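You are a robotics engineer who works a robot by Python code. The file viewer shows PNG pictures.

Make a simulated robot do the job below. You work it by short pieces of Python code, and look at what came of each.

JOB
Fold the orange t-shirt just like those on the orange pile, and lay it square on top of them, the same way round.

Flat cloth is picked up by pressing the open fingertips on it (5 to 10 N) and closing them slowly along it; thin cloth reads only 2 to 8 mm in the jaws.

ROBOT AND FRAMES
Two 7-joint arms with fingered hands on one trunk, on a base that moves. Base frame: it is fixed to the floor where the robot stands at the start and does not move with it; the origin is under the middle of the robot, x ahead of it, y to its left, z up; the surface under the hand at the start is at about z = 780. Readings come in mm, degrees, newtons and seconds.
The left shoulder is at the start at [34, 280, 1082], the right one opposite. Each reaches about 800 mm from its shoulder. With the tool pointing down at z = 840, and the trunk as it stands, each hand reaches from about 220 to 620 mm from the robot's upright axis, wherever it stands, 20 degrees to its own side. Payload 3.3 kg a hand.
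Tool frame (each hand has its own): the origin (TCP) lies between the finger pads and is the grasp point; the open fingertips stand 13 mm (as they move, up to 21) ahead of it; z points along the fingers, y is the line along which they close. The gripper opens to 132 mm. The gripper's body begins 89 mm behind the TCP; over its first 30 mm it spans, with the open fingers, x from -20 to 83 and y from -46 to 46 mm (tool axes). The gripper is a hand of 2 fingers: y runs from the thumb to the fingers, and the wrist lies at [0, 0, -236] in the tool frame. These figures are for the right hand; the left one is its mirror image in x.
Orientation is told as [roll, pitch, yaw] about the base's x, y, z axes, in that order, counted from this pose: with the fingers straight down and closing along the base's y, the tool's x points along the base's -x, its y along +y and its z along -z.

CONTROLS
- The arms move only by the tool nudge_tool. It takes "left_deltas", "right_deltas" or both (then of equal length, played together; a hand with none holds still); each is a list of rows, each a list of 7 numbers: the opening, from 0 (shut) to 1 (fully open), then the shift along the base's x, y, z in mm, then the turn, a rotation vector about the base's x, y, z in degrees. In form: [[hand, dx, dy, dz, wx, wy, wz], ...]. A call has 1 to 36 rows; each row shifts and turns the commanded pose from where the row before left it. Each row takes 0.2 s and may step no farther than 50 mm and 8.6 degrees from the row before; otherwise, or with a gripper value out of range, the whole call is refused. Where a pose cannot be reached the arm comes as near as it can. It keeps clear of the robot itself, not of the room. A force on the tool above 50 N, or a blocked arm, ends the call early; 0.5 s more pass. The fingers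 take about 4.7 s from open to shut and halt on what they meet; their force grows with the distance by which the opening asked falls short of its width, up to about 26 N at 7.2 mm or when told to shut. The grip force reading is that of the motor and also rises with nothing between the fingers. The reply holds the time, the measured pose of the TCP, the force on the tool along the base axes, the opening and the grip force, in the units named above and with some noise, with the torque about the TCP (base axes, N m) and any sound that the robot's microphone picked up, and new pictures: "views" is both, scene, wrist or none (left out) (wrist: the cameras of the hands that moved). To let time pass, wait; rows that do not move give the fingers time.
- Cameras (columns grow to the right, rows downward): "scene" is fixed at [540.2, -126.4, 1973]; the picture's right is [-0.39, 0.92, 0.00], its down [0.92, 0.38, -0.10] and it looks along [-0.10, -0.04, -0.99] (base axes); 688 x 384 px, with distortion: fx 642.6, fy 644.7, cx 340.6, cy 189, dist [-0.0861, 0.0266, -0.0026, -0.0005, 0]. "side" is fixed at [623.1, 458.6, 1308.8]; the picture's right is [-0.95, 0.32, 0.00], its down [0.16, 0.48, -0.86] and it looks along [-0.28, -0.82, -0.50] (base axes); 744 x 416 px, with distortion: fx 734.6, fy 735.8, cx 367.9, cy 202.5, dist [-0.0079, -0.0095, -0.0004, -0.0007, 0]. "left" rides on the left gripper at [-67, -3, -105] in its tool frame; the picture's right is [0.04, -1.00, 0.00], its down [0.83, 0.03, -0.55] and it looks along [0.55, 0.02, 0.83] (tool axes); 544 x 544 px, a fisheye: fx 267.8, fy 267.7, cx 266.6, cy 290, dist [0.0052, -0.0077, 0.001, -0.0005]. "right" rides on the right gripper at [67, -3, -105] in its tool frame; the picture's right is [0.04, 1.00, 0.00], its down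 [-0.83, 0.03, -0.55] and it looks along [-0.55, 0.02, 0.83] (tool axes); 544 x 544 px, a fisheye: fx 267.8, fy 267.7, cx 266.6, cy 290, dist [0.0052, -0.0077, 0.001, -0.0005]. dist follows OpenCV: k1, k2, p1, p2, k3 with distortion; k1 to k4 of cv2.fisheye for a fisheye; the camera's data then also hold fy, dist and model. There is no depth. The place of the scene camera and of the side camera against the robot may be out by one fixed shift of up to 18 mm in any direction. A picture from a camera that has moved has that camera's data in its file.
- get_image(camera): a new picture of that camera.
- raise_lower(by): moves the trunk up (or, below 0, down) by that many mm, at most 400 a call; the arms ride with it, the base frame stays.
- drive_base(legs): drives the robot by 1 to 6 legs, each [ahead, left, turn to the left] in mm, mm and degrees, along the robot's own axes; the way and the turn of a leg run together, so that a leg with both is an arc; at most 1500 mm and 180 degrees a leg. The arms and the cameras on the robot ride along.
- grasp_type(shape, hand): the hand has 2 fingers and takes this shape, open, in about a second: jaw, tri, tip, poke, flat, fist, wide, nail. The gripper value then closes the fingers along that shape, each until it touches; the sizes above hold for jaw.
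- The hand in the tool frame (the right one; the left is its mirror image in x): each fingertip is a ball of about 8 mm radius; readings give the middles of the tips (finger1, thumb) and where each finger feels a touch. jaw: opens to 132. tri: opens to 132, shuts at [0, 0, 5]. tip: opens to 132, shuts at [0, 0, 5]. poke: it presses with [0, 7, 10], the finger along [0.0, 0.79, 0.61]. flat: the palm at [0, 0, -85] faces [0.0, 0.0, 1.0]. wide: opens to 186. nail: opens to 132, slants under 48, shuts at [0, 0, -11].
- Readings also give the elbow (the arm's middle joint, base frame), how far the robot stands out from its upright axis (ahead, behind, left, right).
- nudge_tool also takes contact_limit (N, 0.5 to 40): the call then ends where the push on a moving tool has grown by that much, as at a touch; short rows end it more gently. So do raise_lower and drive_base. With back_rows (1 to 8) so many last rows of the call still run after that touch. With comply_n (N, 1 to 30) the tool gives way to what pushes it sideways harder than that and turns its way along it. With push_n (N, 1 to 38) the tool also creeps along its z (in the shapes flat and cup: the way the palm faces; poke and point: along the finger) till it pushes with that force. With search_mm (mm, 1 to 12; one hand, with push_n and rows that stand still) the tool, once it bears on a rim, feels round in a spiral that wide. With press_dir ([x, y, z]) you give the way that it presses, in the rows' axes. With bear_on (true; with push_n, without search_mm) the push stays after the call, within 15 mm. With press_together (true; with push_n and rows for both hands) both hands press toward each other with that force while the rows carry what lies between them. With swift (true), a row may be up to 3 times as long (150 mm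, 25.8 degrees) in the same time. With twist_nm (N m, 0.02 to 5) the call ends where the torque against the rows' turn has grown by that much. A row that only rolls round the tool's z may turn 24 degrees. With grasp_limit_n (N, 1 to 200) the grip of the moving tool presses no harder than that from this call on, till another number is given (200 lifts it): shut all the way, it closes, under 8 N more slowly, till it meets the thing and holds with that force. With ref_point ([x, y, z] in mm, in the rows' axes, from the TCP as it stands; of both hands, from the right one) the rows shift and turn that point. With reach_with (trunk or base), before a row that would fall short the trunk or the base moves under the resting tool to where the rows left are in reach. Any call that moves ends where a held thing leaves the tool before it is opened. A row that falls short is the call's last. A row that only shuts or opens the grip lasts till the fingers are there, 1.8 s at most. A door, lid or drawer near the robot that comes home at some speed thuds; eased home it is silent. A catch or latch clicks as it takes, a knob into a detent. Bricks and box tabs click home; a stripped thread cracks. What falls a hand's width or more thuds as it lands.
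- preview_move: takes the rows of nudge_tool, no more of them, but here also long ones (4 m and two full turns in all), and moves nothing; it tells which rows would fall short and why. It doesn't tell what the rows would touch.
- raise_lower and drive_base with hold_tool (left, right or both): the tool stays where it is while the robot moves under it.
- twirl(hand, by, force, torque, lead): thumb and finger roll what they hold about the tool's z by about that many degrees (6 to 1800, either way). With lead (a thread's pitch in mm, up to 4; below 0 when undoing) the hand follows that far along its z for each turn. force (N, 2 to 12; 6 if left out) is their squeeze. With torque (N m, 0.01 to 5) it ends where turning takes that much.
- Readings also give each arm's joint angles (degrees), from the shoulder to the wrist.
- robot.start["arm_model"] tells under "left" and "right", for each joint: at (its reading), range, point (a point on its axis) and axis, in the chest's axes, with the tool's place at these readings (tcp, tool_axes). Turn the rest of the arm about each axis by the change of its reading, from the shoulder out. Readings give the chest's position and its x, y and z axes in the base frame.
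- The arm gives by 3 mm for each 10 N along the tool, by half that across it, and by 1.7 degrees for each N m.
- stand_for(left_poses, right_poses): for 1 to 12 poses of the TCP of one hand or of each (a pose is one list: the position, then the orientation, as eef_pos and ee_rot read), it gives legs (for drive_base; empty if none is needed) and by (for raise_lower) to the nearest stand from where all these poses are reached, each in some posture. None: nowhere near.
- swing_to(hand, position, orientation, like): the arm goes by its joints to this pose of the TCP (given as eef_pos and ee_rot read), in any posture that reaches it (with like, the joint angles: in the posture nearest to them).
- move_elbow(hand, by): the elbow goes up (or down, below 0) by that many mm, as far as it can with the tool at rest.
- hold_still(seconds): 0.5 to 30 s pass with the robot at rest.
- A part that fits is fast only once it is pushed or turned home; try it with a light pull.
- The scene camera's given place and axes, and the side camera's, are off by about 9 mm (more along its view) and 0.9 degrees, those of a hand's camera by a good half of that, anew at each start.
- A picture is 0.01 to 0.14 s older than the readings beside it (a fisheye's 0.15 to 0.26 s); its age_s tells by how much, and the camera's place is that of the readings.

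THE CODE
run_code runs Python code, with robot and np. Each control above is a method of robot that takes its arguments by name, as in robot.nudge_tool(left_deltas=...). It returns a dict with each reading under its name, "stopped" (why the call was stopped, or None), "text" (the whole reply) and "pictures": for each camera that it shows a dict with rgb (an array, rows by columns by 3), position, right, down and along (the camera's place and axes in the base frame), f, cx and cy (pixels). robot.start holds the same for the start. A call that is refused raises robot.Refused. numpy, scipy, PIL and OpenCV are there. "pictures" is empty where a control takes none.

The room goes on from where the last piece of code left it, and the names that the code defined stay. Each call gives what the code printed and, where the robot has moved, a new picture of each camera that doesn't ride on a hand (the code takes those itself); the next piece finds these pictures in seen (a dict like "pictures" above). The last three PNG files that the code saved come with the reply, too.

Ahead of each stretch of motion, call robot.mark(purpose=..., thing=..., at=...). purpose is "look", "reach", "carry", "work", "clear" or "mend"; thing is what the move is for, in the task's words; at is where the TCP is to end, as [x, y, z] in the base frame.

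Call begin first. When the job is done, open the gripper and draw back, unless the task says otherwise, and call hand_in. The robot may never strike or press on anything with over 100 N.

Request:
begin()

```text
The code runs in /workdir/runs/start0.
time: 0.0
left_eef_pos: [392.1, 117.9, 1012.0]
left_ee_rot: [0.1, 0.2, 0.1]
left_wrist_force: [0.0, 0.0, 0.0]
left_torque: [0.0, 0.0, 0.0]
left_grip_width: 131.9
left_grasp_force: 0.1
left_shape: jaw
left_fingertips: [[-0.1, 74.0, 5.1], [1.2, -75.1, 5.4]]
left_joint angles: [147.2, 3.1, -120.4, 85.3, -69.8, 55.0, -102.5]
left_elbow: [221.0, 271.0, 1307.0]
right_eef_pos: [371.4, -303.3, 1048.4]
right_ee_rot: [0.0, 0.1, 0.0]
right_wrist_force: [0.0, 0.0, 0.0]
right_torque: [0.0, 0.0, 0.0]
right_grip_width: 131.9
right_grasp_force: 0.0
right_shape: jaw
right_fingertips: [[0.0, 73.7, 5.7], [-0.4, -74.3, 5.1]]
right_joint angles: [161.5, 24.0, -138.9, 95.6, -77.0, 56.7, 51.0]
right_elbow: [158.0, -382.0, 1327.0]
trunk travel left (down, up): [-364.0, 397.0]
robot x, y, heading: [-0.3, 2.4, 0.0]
stands out: [480.0, 280.0, 340.0, 460.0]
chest position: [18.4, -0.9, 1082.1]
chest axes: [[0.9974, 0.0001, -0.0726], [0.0, 1.0, 0.0009], [0.0726, -0.0009, 0.9974]]
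at 0 s; pictures: scene, side
```

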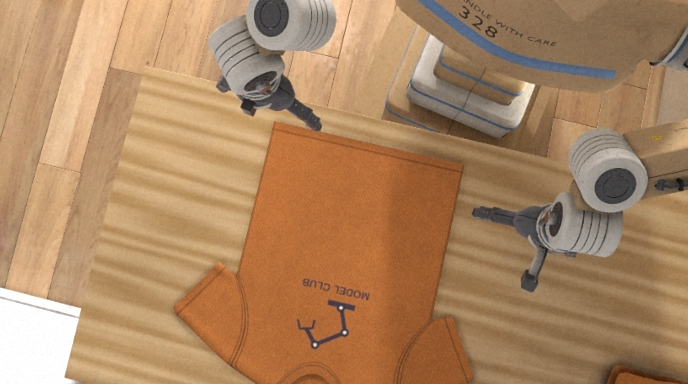

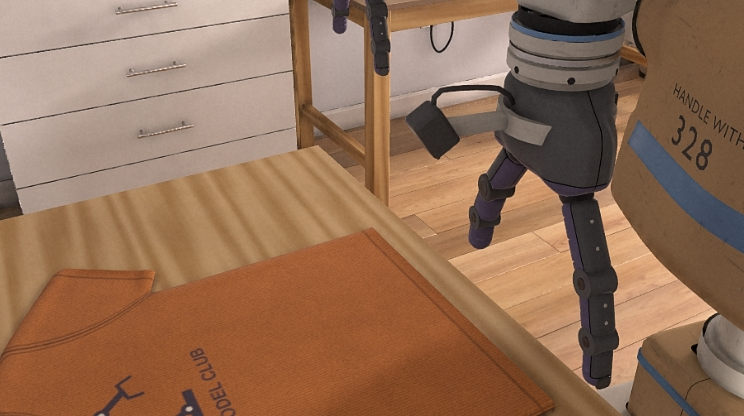

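```python
from PIL import Image
import cv2, json
print(robot.start.keys())
P={}
for c in ['scene','side','left','right']:
    r=robot.get_image(c)
    p=r['pictures'][c]; P[c]=p
    print(c,{k:v for k,v in p.items() if k!='rgb'})
def save(p,name,s=2):
    im=Image.fromarray(p['rgb'] if isinstance(p,dict) else p); im=im.resize((int(im.width*s),int(im.height*s)),Image.LANCZOS); im.save(name)
save(P['scene'],'scene.png');save(P['left'],'left.png');save(P['right'],'right.png')
print(robot.start['arm_model'])
```

```text
dict_keys(['stopped', 'text', 'time', 'left_eef_pos', 'left_ee_rot', 'left_wrist_force', 'left_torque', 'left_grip_width', 'left_grasp_force', 'left_shape', 'left_fingertips', 'left_joint angles', 'left_elbow', 'right_eef_pos', 'right_ee_rot', 'right_wrist_force', 'right_torque', 'right_grip_width', 'right_grasp_force', 'right_shape', 'right_fingertips', 'right_joint angles', 'right_elbow', 'trunk travel left (down, up)', 'robot x, y, heading', 'stands out', 'chest position', 'chest axes', 'pictures', 'arm_model'])
Traceback (most recent call last):
  File "code1", line 7, in <module>
    r=robot.get_image(c)
TypeError: Robot.__getattr__.<locals>.call() takes 0 positional arguments but 1 was given
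at 0 s; pictures: none, as the robot has not moved
```

```python
P={}
for c in ['scene','side','left','right']:
    r=robot.get_image(camera=c)
    p=r['pictures'][c]; P[c]=p
    print(c,{k:v for k,v in p.items() if k!='rgb'})
def save(p,name,s=2):
    im=Image.fromarray(p['rgb'] if isinstance(p,dict) else p); im=im.resize((int(im.width*s),int(im.height*s)),Image.LANCZOS); im.save(name)
save(P['scene'],'scene.png');save(P['left'],'left.png');save(P['right'],'right.png')
print(robot.start['arm_model'])
```

```text
scene {'position': array([ 540.2, -126.4, 1973. ]), 'right': array([-0.3852,  0.9228,  0.    ]), 'down': array([ 0.9178,  0.3831, -0.1043]), 'along': array([-0.0962, -0.0402, -0.9945]), 'f': 642.6, 'cx': 340.6, 'cy': 189.0, 'fy': 644.7, 'dist': array([-0.0861,  0.0266, -0.0026, -0.0005,  0.    ]), 'model': 'radial', 'age_s': 0.024}
side {'position': array([ 623.1,  458.6, 1308.8]), 'right': array([-0.9462,  0.3235,  0.    ]), 'down': array([ 0.1627,  0.4758, -0.8644]), 'along': array([-0.2796, -0.8179, -0.5028]), 'f': 734.6, 'cx': 367.9, 'cy': 202.5, 'fy': 735.8, 'dist': array([-0.0079, -0.0095, -0.0004, -0.0007,  0.    ]), 'model': 'radial', 'age_s': 0.034}
left {'position': array([ 459.2,  115.1, 1118. ]), 'right': array([-0.0394, -0.9992, -0.0019]), 'down': array([-0.832 ,  0.0318,  0.5538]), 'along': array([-0.5533,  0.0233, -0.8326]), 'f': 267.8, 'cx': 266.6, 'cy': 290.0, 'fy': 267.7, 'dist': array([ 0.0052, -0.0077,  0.001 , -0.0005]), 'model': 'fisheye', 'age_s': 0.202}
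right {'position': array([ 305.1, -306.5, 1153.5]), 'right': array([-0.0403,  0.9992,  0.    ]), 'down': array([0.8326, 0.0336, 0.5528]), 'along': array([ 0.5524,  0.0223, -0.8333]), 'f': 267.8, 'cx': 266.6, 'cy': 290.0, 'fy': 267.7, 'dist': array([ 0.0052, -0.0077,  0.001 , -0.0005]), 'model': 'fisheye', 'age_s': 0.165}
{'left': {'at': [147.22, 3.07, -120.38, 85.27, -69.81, 54.96, -102.52], 'range': [[-66.0, 170.0], [-23.0, 147.0], [-147.0, 147.0], [2.0, 144.0], [-84.0, 84.0], [-115.0, 115.0], [-172.0, 172.0]], 'point': [[16.1, 215.1, 0.6], [16.1, 281.2, 0.5], [63.0, 285.9, 74.0], [185.4, 272.6, 238.9], [297.3, 106.9, 231.0], [356.7, 119.6, 194.7], [360.7, 119.6, 139.8]], 'axis': [[-0.0001, -1.0, 0.0009], [-0.8427, 0.0005, 0.5384], [-0.5377, -0.0542, -0.8414], [0.7124, 0.5046, -0.4877], [-0.4987, -0.125, -0.8577], [-0.2176, 0.9759, -0.0158], [-0.0735, -0.0003, 0.9973]], 'slides': [False, False, False, False, False, False, False], 'tcp': [374.0, 119.6, -41.0], 'tool_axes': [[-0.9973, -0.0015, -0.0735], [-0.0015, 1.0, 0.0002], [0.0735, 0.0003, -0.9973]]}, 'right': {'at': [161.55, 23.97, -138.88, 95.61, -76.97, 56.69, 50.97], 'range': [[-66.0, 170.0], [-23.0, 147.0], [-147.0, 147.0], [2.0, 144.0], [-84.0, 84.0], [-115.0, 115.0], [-172.0, 172.0]], 'point': [[16.0, -213.2, 0.9], [16.0, -279.3, 1.0], [41.0, -314.7, 76.8], [122.0, -380.4, 254.3], [284.2, -263.9, 265.4], [332.9, -301.2, 230.1], [337.0, -301.3, 175.3]], 'axis': [[-0.0001, -1.0, 0.0009], [0.9497, -0.0003, -0.3131], [0.2861, -0.4055, 0.8682], [-0.5287, 0.6889, 0.4959], [0.3628, -0.3448, 0.8657], [0.6285, 0.7765, 0.0459], [0.0746, -0.0014, -0.9972]], 'slides': [False, False, False, False, False, False, False], 'tcp': [350.5, -301.5, -5.6], 'tool_axes': [[-0.9972, 0.0005, -0.0746], [0.0007, 1.0, -0.0014], [0.0746, -0.0014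, -0.9972]]}}
at 0 s; pictures: scene.png, left.png, right.png
```

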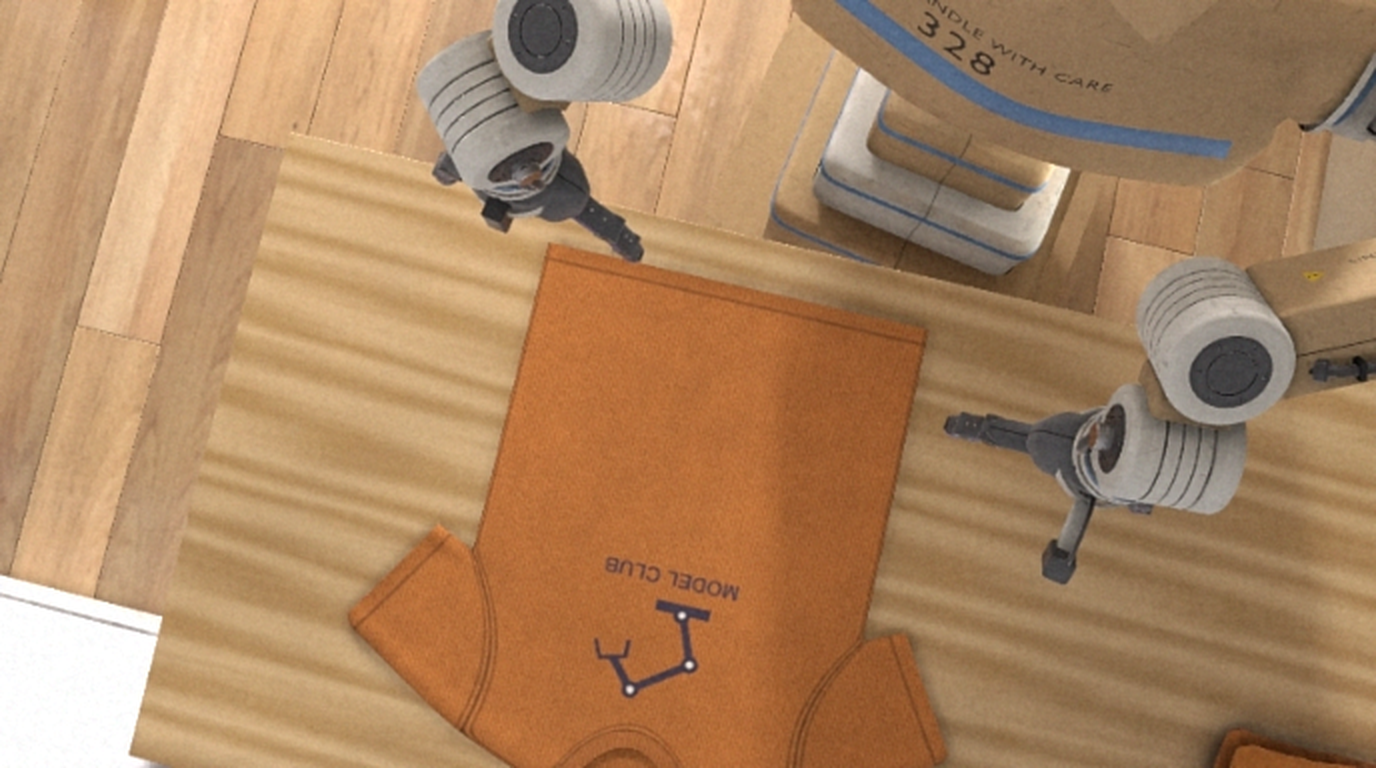

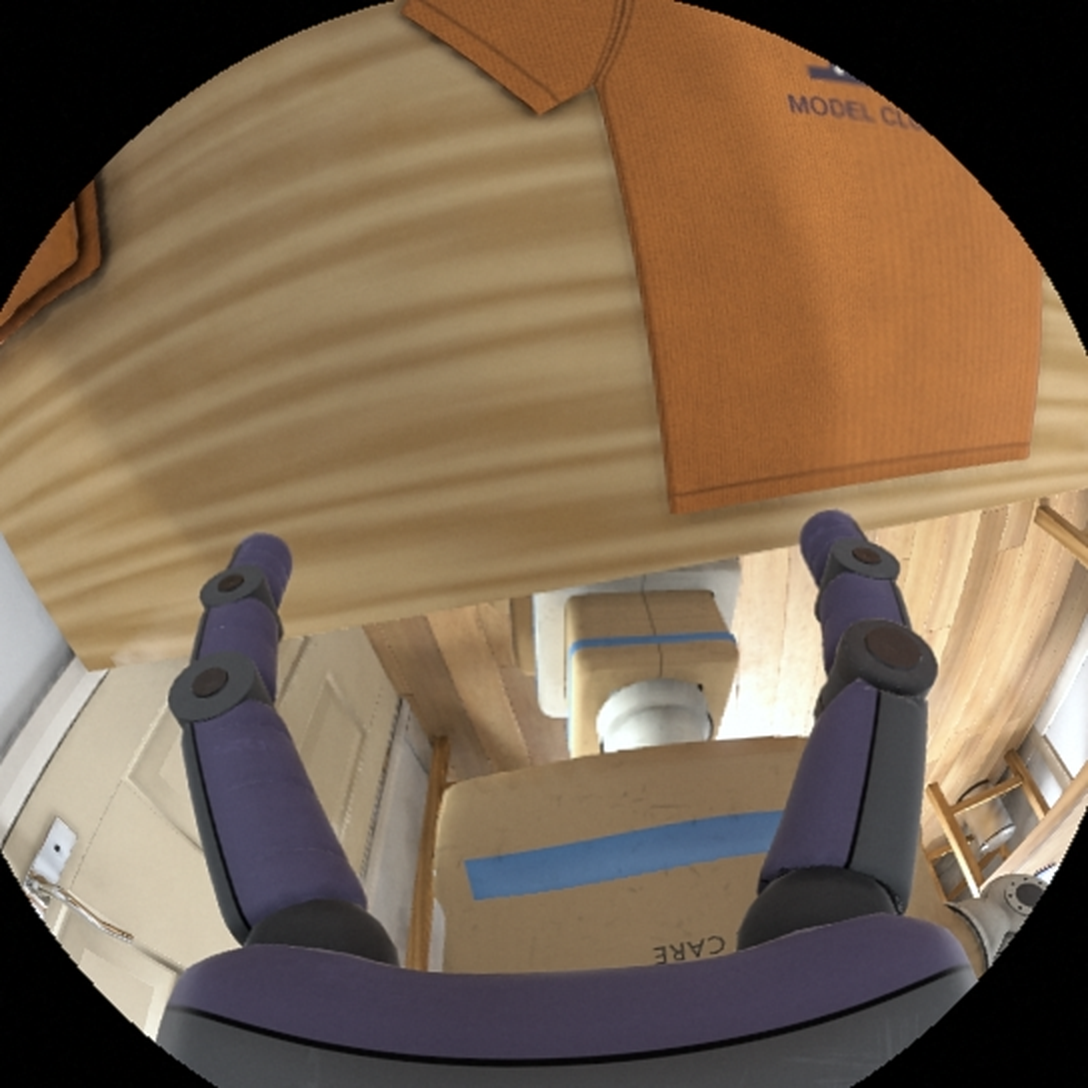

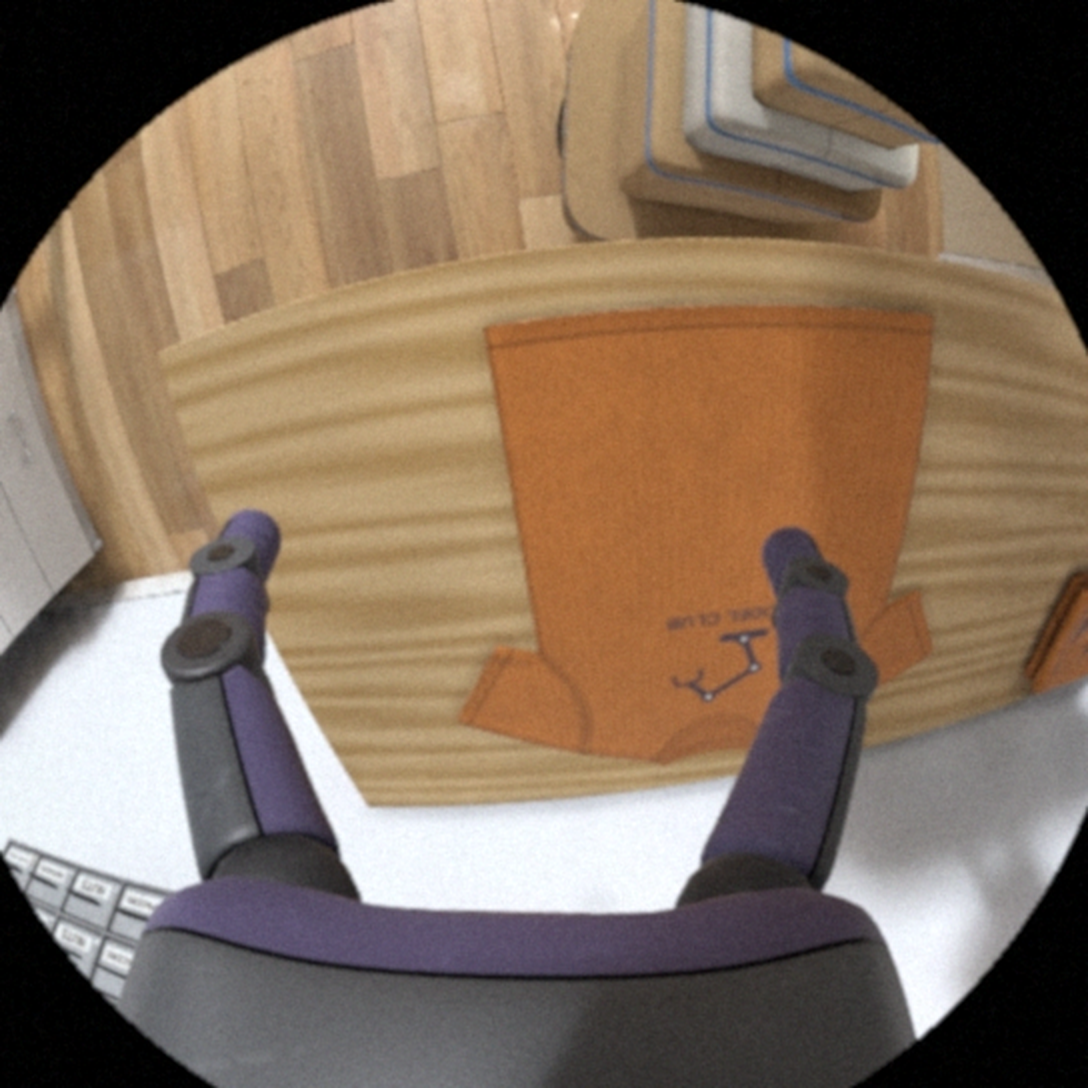

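```python
def proj(p,X):
    X=np.asarray(X,float); d=X-p['position']
    x=d@p['right']; y=d@p['down']; z=d@p['along']
    k=p['dist']
    if p['model']=='fisheye':
        r=np.hypot(x,y); th=np.arctan2(r,z)
        td=th*(1+k[0]*th**2+k[1]*th**4+k[2]*th**6+k[3]*th**8)
        s=td/np.maximum(r,1e-9); u=x*s; v=y*s
    else:
        a=x/z;b=y/z;r2=a*a+b*b
        f=1+k[0]*r2+k[1]*r2**2+k[4]*r2**3
        u=a*f+2*k[2]*a*b+k[3]*(r2+2*a*a); v=b*f+k[2]*(r2+2*b*b)+2*k[3]*a*b
        u=np.where((z>0)&(r2<1.5),u,99)
    return np.stack([p['cx']+p['f']*u,p['cy']+p['fy']*v],-1)
def ray(p,uv):
    K=np.array([[p['f'],0,p['cx']],[0,p['fy'],p['cy']],[0,0,1]])
    if p['model']=='fisheye':
        a=(uv[0]-p['cx'])/p['f'];b=(uv[1]-p['cy'])/p['fy'];td=np.hypot(a,b);th=td;k=p['dist']
        for i in range(20): th=td/(1+k[0]*th**2+k[1]*th**4+k[2]*th**6+k[3]*th**8)
        d=np.array([a/td*np.sin(th),b/td*np.sin(th),np.cos(th)])
    else:
        a,b=cv2.undistortPoints(np.array([[uv]],float),K,p['dist'])[0,0]; d=np.array([a,b,1])
    w=d[0]*p['right']+d[1]*p['down']+d[2]*p['along']
    return w/np.linalg.norm(w)
def hit(p,uv,z=780):
    w=ray(p,uv); return p['position']+w*(z-p['position'][2])/w[2]
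from PIL import ImageDraw
def ortho(p,name=None,z=780,xr=(150,950),yr=(-700,700),s=1.0,grid=100):
    # picture: up=+x, left=+y
    xs=np.arange(xr[1],xr[0],-1/s); ys=np.arange(yr[1],yr[0],-1/s)
    Y,X=np.meshgrid(ys,xs)
    uv=proj(p,np.stack([X,Y,np.full_like(X,z)],-1)).astype(np.float32)
    im=cv2.remap(p['rgb'],uv[...,0],uv[...,1],cv2.INTER_CUBIC)
    if name:
        I=Image.fromarray(im); D=ImageDraw.Draw(I,'RGBA')
        if grid:
            for x in range(int(np.ceil(xr[0]/grid)*grid),xr[1],grid):
                D.line([(0,(xr[1]-x)*s),(I.width,(xr[1]-x)*s)],fill=(0,255,255,70)); D.text((2,(xr[1]-x)*s),str(x),fill=(0,0,255,255))
            for y in range(int(np.ceil(yr[0]/grid)*grid),yr[1],grid):
                D.line([((yr[1]-y)*s,0),((yr[1]-y)*s,I.height)],fill=(0,255,255,70)); D.text(((yr[1]-y)*s+2,2),str(y),fill=(0,0,255,255))
        I.save(name)
    return im
for c in ['scene','left','right']: ortho(P[c],'o_'+c+'.png')
```

```text
at 0 s; pictures: o_scene.png, o_left.png, o_right.png
```

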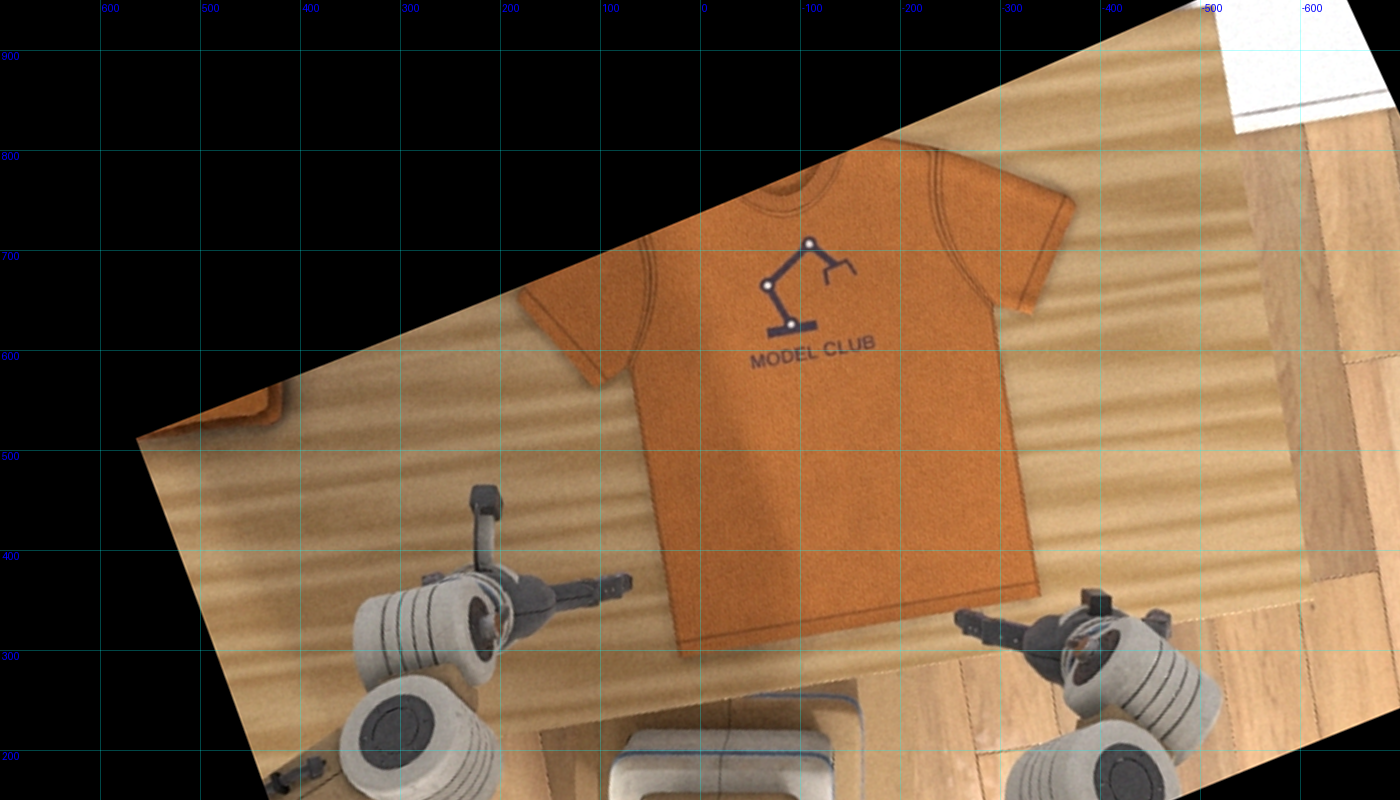

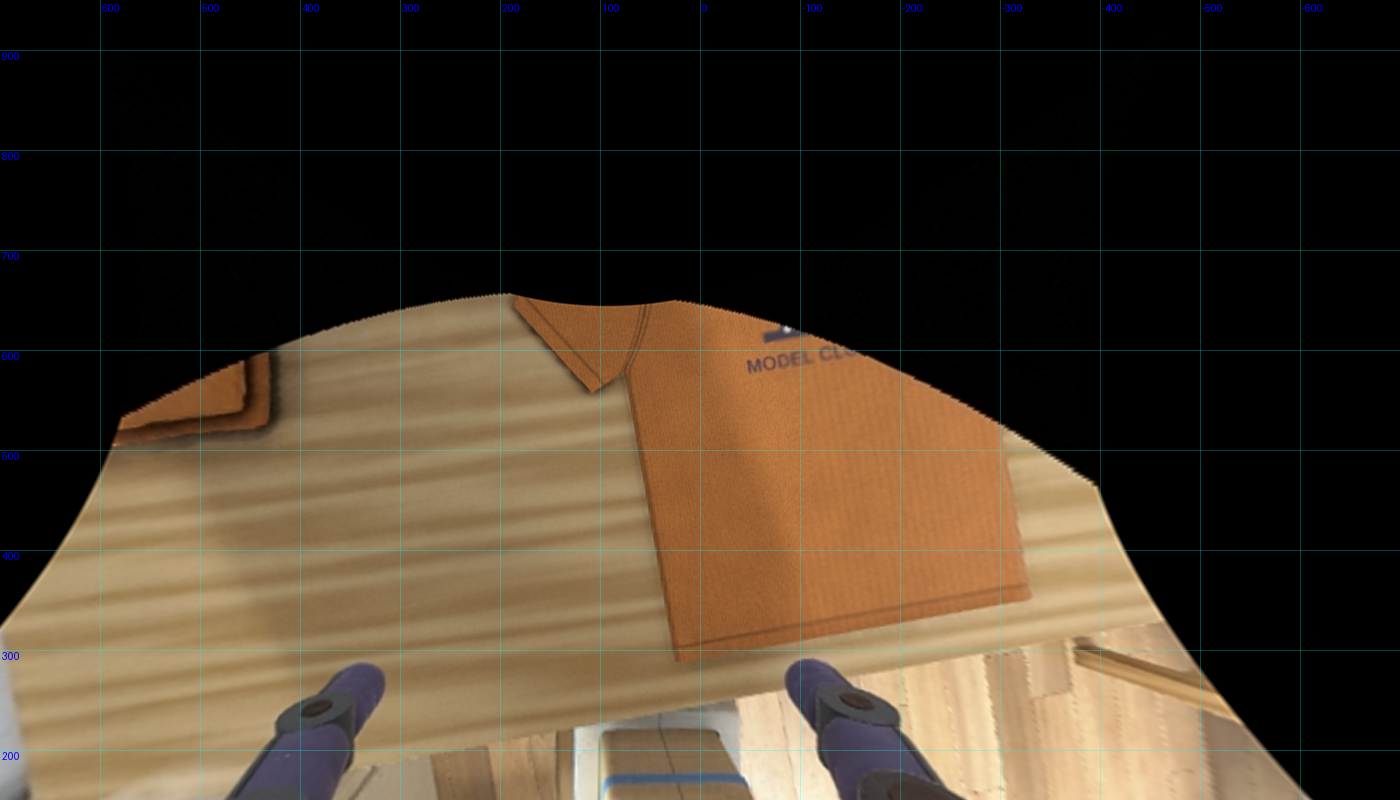

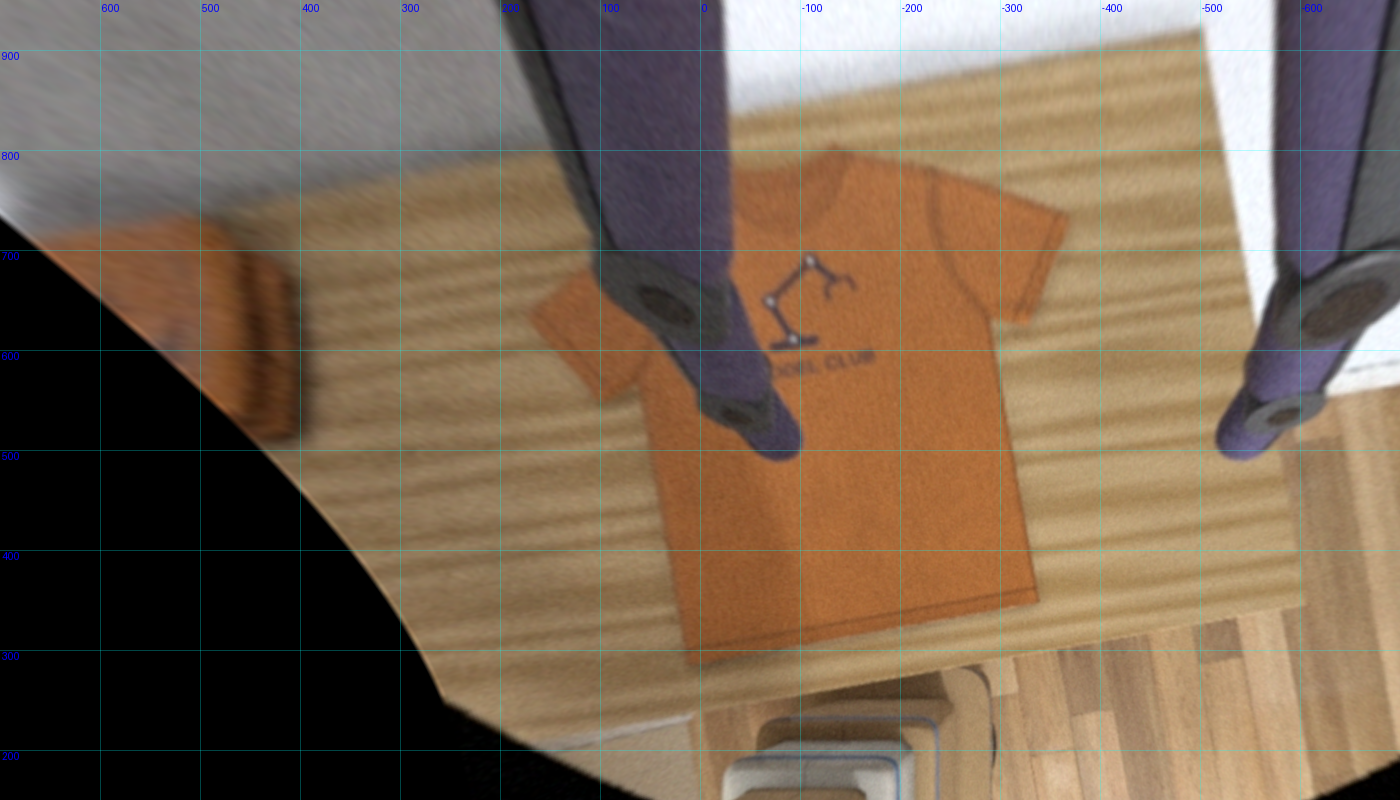

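```python
Image.fromarray(P['right']['rgb'][260:380,464:544]).resize((640,960),Image.LANCZOS).save('z1.png')
ortho(P['side'],'o_side.png')
from scipy.spatial.transform import Rotation as R
for d in [[1,100,330,0,0,0,0],[1,130,360,-30,0,0,0],[1,60,250,0,0,0,-60]]:
    print(robot.preview_move(left_deltas=[d])['text'])
```

```text
left hand would fall short: row 1 (row 1: joint 3, 5 at its end (1 is at the shoulder); short by 99.0 mm and 0.0 degrees; the last pose is in reach with the trunk moved by 50.0 mm; with reach_with the robot looks for a place from which the rows are in reach)
left fingertips at the last pose, as now bent (base frame): [[491.0, 523.0, 1008.0], [491.0, 374.0, 1008.0]]
left hand would fall short: row 1 (row 1: joint 3, 5 at its end (1 is at the shoulder); short by 121.0 mm and 1.0 degrees; another posture of the arm reaches the last pose; with reach_with the robot looks for a place from which the rows are in reach)
left fingertips at the last pose, as now bent (base frame): [[521.0, 553.0, 978.0], [521.0, 404.0, 978.0]]
left hand would fall short: row 1 (row 1: joint 3, 7 at its end (1 is at the shoulder); short by 72.0 mm and 17.0 degrees; another posture of the arm reaches the last pose; with reach_with the robot looks for a place from which the rows are in reach)
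left fingertips at the last pose, as now bent (base frame): [[515.0, 406.0, 1008.0], [386.0, 331.0, 1008.0]]
at 0 s; pictures: scene, side, z1.png, o_side.png
```

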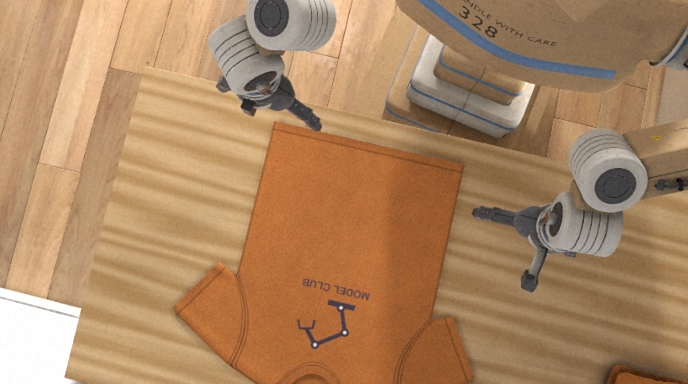

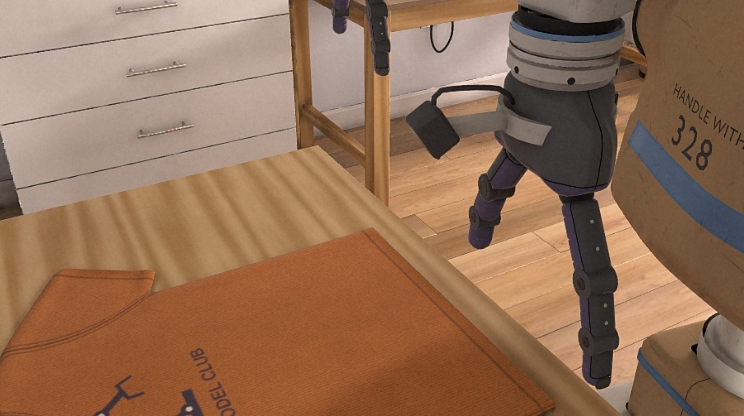

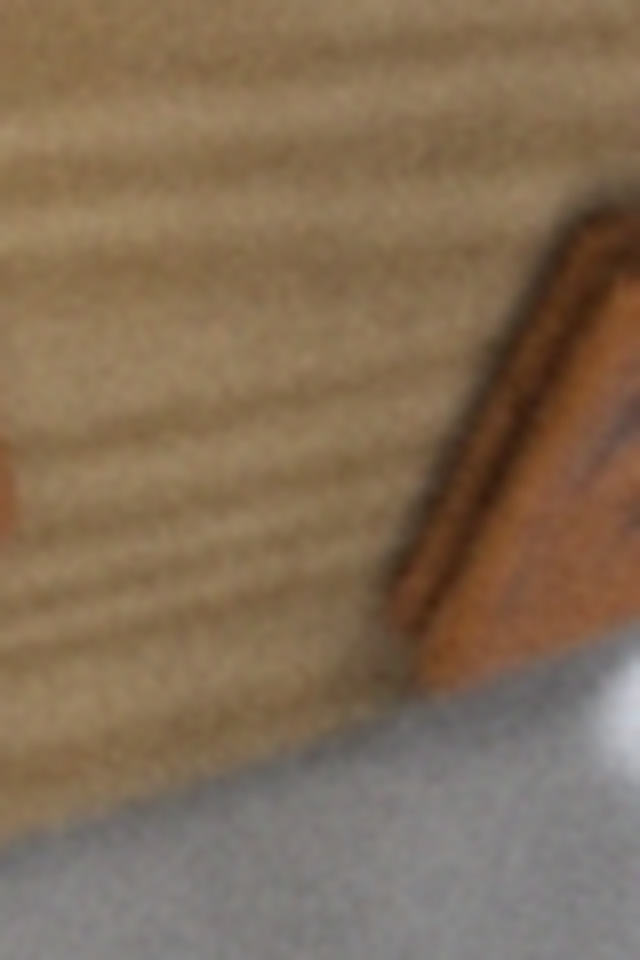

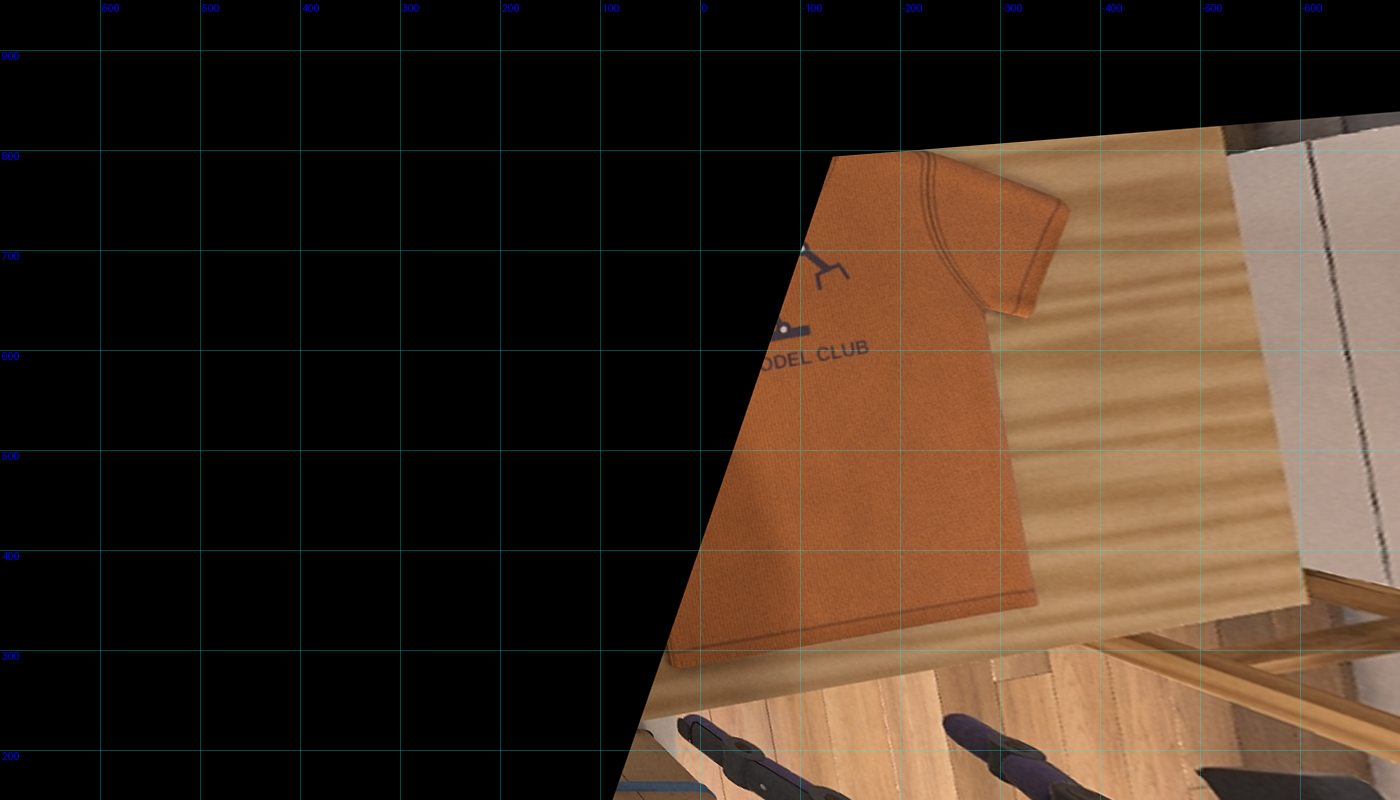

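```python
R0=np.diag([-1.,1,-1])
def rotm(e): return R.from_euler('xyz',e,degrees=True).as_matrix()@R0
def eul(M): return R.from_matrix(M@R0.T).as_euler('xyz',degrees=True)
S=robot.start
for d in [[1,130,280,-30,0,-25,0],[1,150,300,-50,0,-30,0],[1,150,300,-50,15,-30,0],[1,160,330,-50,0,-30,15],[1,130,280,-50,20,-30,0]]:
    print(d,robot.preview_move(left_deltas=[d])['text'])
```

```text
[1, 130, 280, -30, 0, -25, 0] every row is in reach
left fingertips at the last pose, as now bent (base frame): [[523.0, 473.0, 978.0], [523.0, 324.0, 978.0]]
[1, 150, 300, -50, 0, -30, 0] every row is in reach
left fingertips at the last pose, as now bent (base frame): [[543.0, 493.0, 959.0], [543.0, 344.0, 959.0]]
[1, 150, 300, -50, 15, -30, 0] every row is in reach
left fingertips at the last pose, as now bent (base frame): [[538.0, 492.0, 977.0], [548.0, 348.0, 940.0]]
[1, 160, 330, -50, 0, -30, 15] every row is in reach
left fingertips at the last pose, as now bent (base frame): [[535.0, 521.0, 954.0], [572.0, 377.0, 964.0]]
[1, 130, 280, -50, 20, -30, 0] every row is in reach
left fingertips at the last pose, as now bent (base frame): [[517.0, 470.0, 983.0], [530.0, 330.0, 934.0]]
at 0 s; pictures: scene, side
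```

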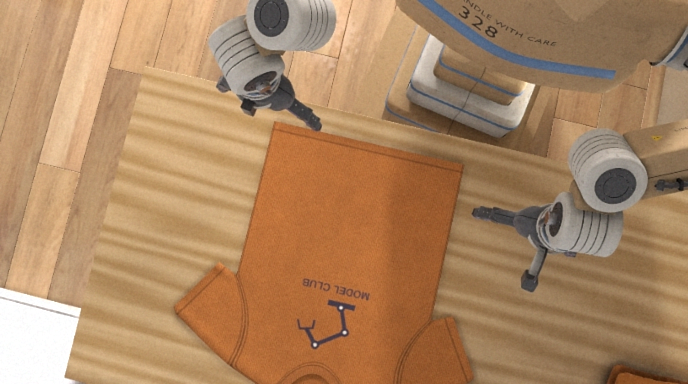

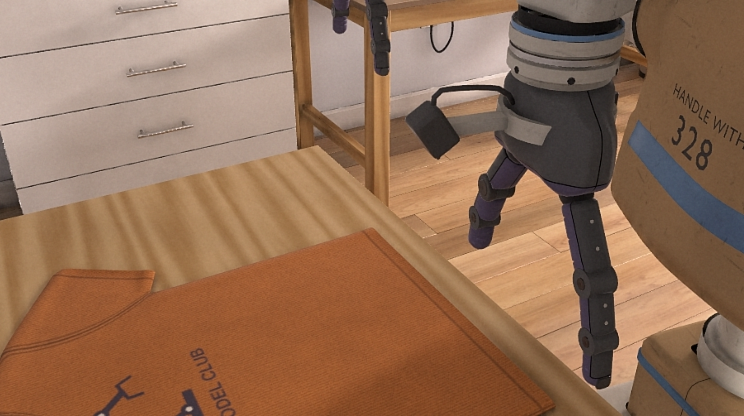

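```python
ST={'r':robot.start}
CMD={h:[np.array(S[h+'_eef_pos'],float),rotm(S[h+'_ee_rot']),1.0] for h in ['left','right']}
def upd(r):
    ST['r']=r; return r
def brief(r,hs=('left','right')):
    print('t',r.get('time'),'stopped',r.get('stopped'))
    for h in hs:
        print(h,np.round(r[h+'_eef_pos'],1),np.round(r[h+'_ee_rot'],1),'F',r[h+'_wrist_force'],'w',r[h+'_grip_width'],'gf',r[h+'_grasp_force'],'q',np.round(r[h+'_joint angles']))
def line_rows(p0,M0,p1,M1,g,n=None,step=40,ang=7):
    dp=np.array(p1,float)-p0; rv=R.from_matrix(M1@M0.T).as_rotvec(degrees=True)
    if n is None: n=max(1,int(np.ceil(max(np.linalg.norm(dp)/step,np.linalg.norm(rv)/ang))))
    return [[float(g)]+list(map(float,dp/n))+list(map(float,rv/n)) for i in range(n)]
tgt=np.array([495,405,925.]); Mt=R.from_rotvec([15,-35,0],degrees=True).as_matrix()@R0
rows=line_rows(CMD['left'][0],CMD['left'][1],tgt,Mt,1,n=8)
print(robot.preview_move(left_deltas=rows)['text'])
robot.mark(purpose='look',thing='orange pile',at=list(map(float,tgt)))
r=upd(robot.nudge_tool(left_deltas=rows[:5],views='wrist')); L1=r['pictures']['left']
r=upd(robot.nudge_tool(left_deltas=rows[5:])); brief(r)
L2=robot.get_image(camera='left')['pictures']['left']
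CMD['left'][:2]=[tgt,Mt]
save(L1,'l1.png');save(L2,'l2.png')
ortho(L2,'ol2.png',z=815,xr=(420,800),yr=(320,750),s=2.5,grid=50)
```

```text
every row is in reach
left fingertips at the last pose, as now bent (base frame): [[491.0, 479.0, 940.0], [503.0, 335.0, 904.0]]
t 3.3 stopped None
left [493.6 406.  925.6] [ 17.1 -34.7  -5.5] F [-0.6, 0.5, 0.4] w 131.9 gf 0.1 q [ 140.   48. -131.  117.  -70.  -14. -118.]
right [ 371.3 -302.3 1048.5] [0.  0.1 0. ] F [0.1, -0.3, 0.1] w 131.9 gf 0.1 q [ 162.   24. -139.   96.  -77.   57.   51.]
at 3 s; pictures: scene, side, l1.png, l2.png, ol2.png
```

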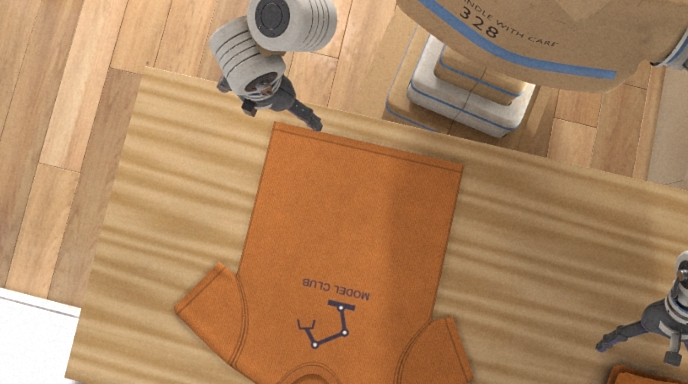

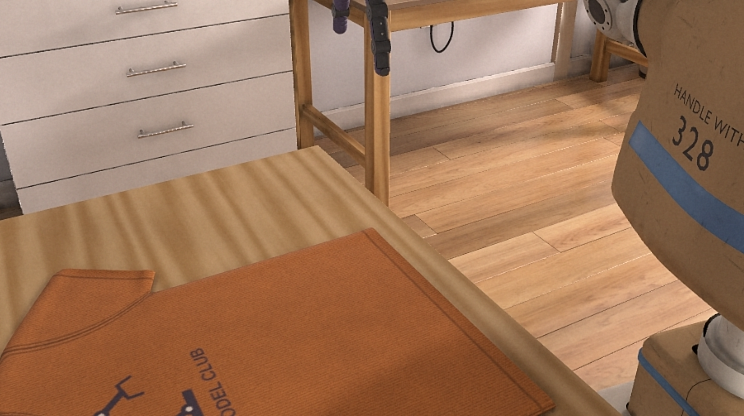

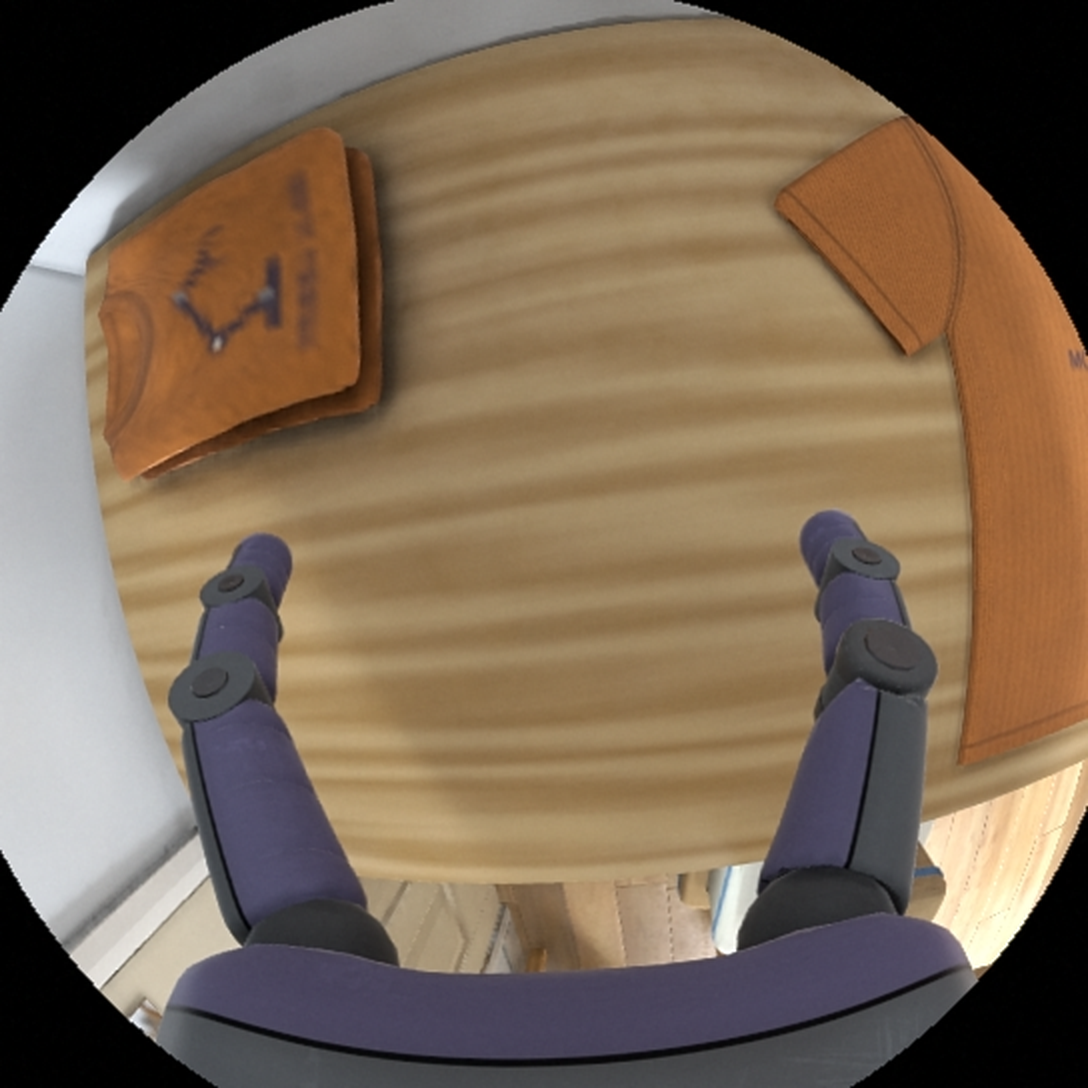

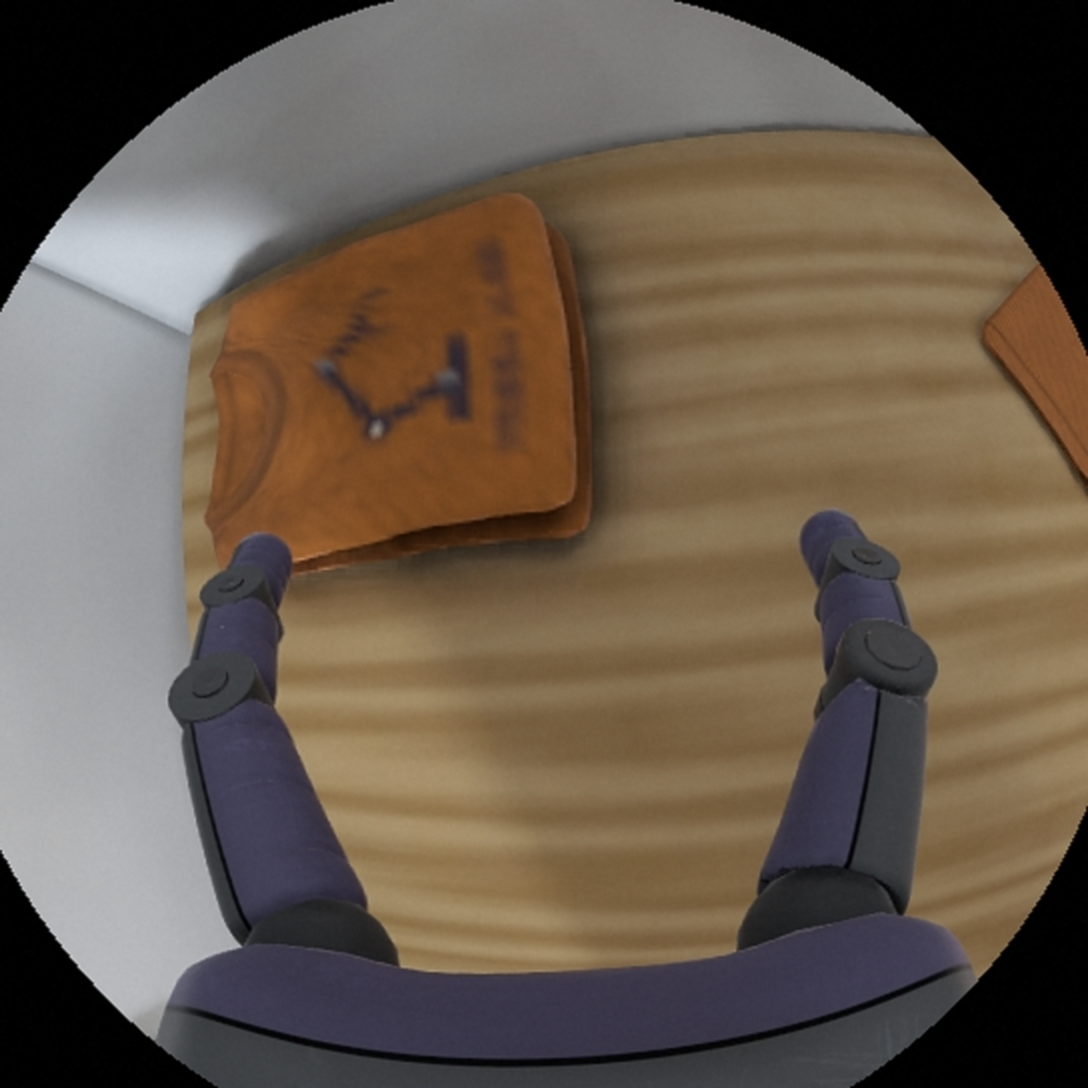

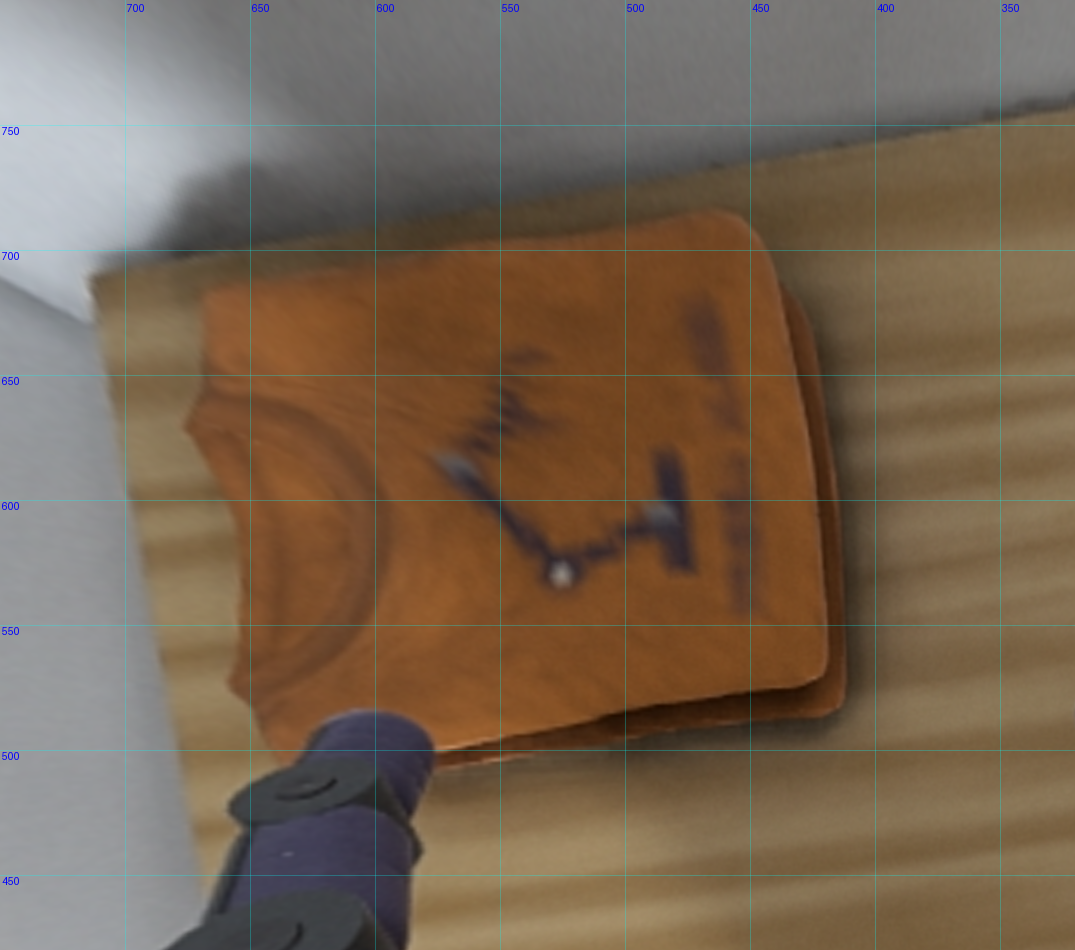

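```python
def tri(obs):
    A=np.zeros((3,3));b=np.zeros(3)
    for p,uv in obs:
        w=ray(p,uv);M=np.eye(3)-np.outer(w,w);A+=M;b+=M@p['position']
    X=np.linalg.solve(A,b)
    return X,[np.round(np.linalg.norm(proj(p,X)-uv),1) for p,uv in obs]
h=lambda a,b:(a/2-0.25,b/2-0.25)
print('elbow dot',tri([(L1,h(217,343)),(L2,h(376,430))]))
print('top dot',tri([(L1,h(180,298)),(L2,h(325,370))]))
print('base dot',tri([(L1,h(268,297)),(L2,h(450,378))]))
print('corner near',tri([(L1,h(355,386)),(L2,h(570,502)),(P['left'],h(78,258))]))
print('corner near low',tri([(L1,h(378,406)),(L2,h(585,531)),(P['left'],h(99,270))]))
print('neck far',tri([(L1,h(98,313)),(L2,h(210,374))]))
print('neck near',tri([(L1,h(103,441)),(L2,h(204,519))]))
print('table corner',tri([(L1,h(88,256)),(L2,h(195,314))]))
print('sleeve corner',tri([(L1,h(777,200)),(L2,h(983,330)),(P['left'],h(403,14))]))
print('hem corner',tri([(L1,h(960,765)),(P['left'],h(672,514))]))
def crop(p,box,name,s=5):
    im=Image.fromarray(p['rgb']).crop(box); im.resize((im.width*s,im.height*s),Image.BICUBIC).save(name)
crop(L1,(30,50,220,260),'c1.png',5)
crop(L2,(90,80,320,300),'c2.png',5)
crop(L1,(370,40,544,200),'c3.png',6)
```

```text
elbow dot (array([568.31643648, 520.17845217, 823.60789797]), [np.float64(1.1), np.float64(1.5)])
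top dot (array([609.90628143, 562.01786816, 821.41903714]), [np.float64(1.4), np.float64(1.8)])
base dot (array([591.93256811, 481.73012842, 821.07021273]), [np.float64(0.2), np.float64(0.3)])
corner near (array([529.96496878, 421.24562361, 815.74973565]), [np.float64(1.0), np.float64(1.0), np.float64(1.2)])
corner near low (array([518.65158659, 416.51105391, 798.99007656]), [np.float64(0.5), np.float64(0.6), np.float64(0.2)])
neck far (array([629.56779016, 672.4518534 , 818.95030388]), [np.float64(1.2), np.float64(1.5)])
neck near (array([522.06327604, 636.32337314, 833.14180438]), [np.float64(0.7), np.float64(0.8)])
table corner (array([737.25948542, 793.19477177, 764.15585723]), [np.float64(1.3), np.float64(1.6)])
sleeve corner (array([643.7585906 , 185.35117186, 786.68645729]), [np.float64(1.2), np.float64(1.6), np.float64(2.2)])
hem corner (array([291.32298526,  24.22844202, 784.37947616]), [np.float64(0.7), np.float64(0.7)])
at 3 s; pictures: c1.png, c2.png, c3.png
```

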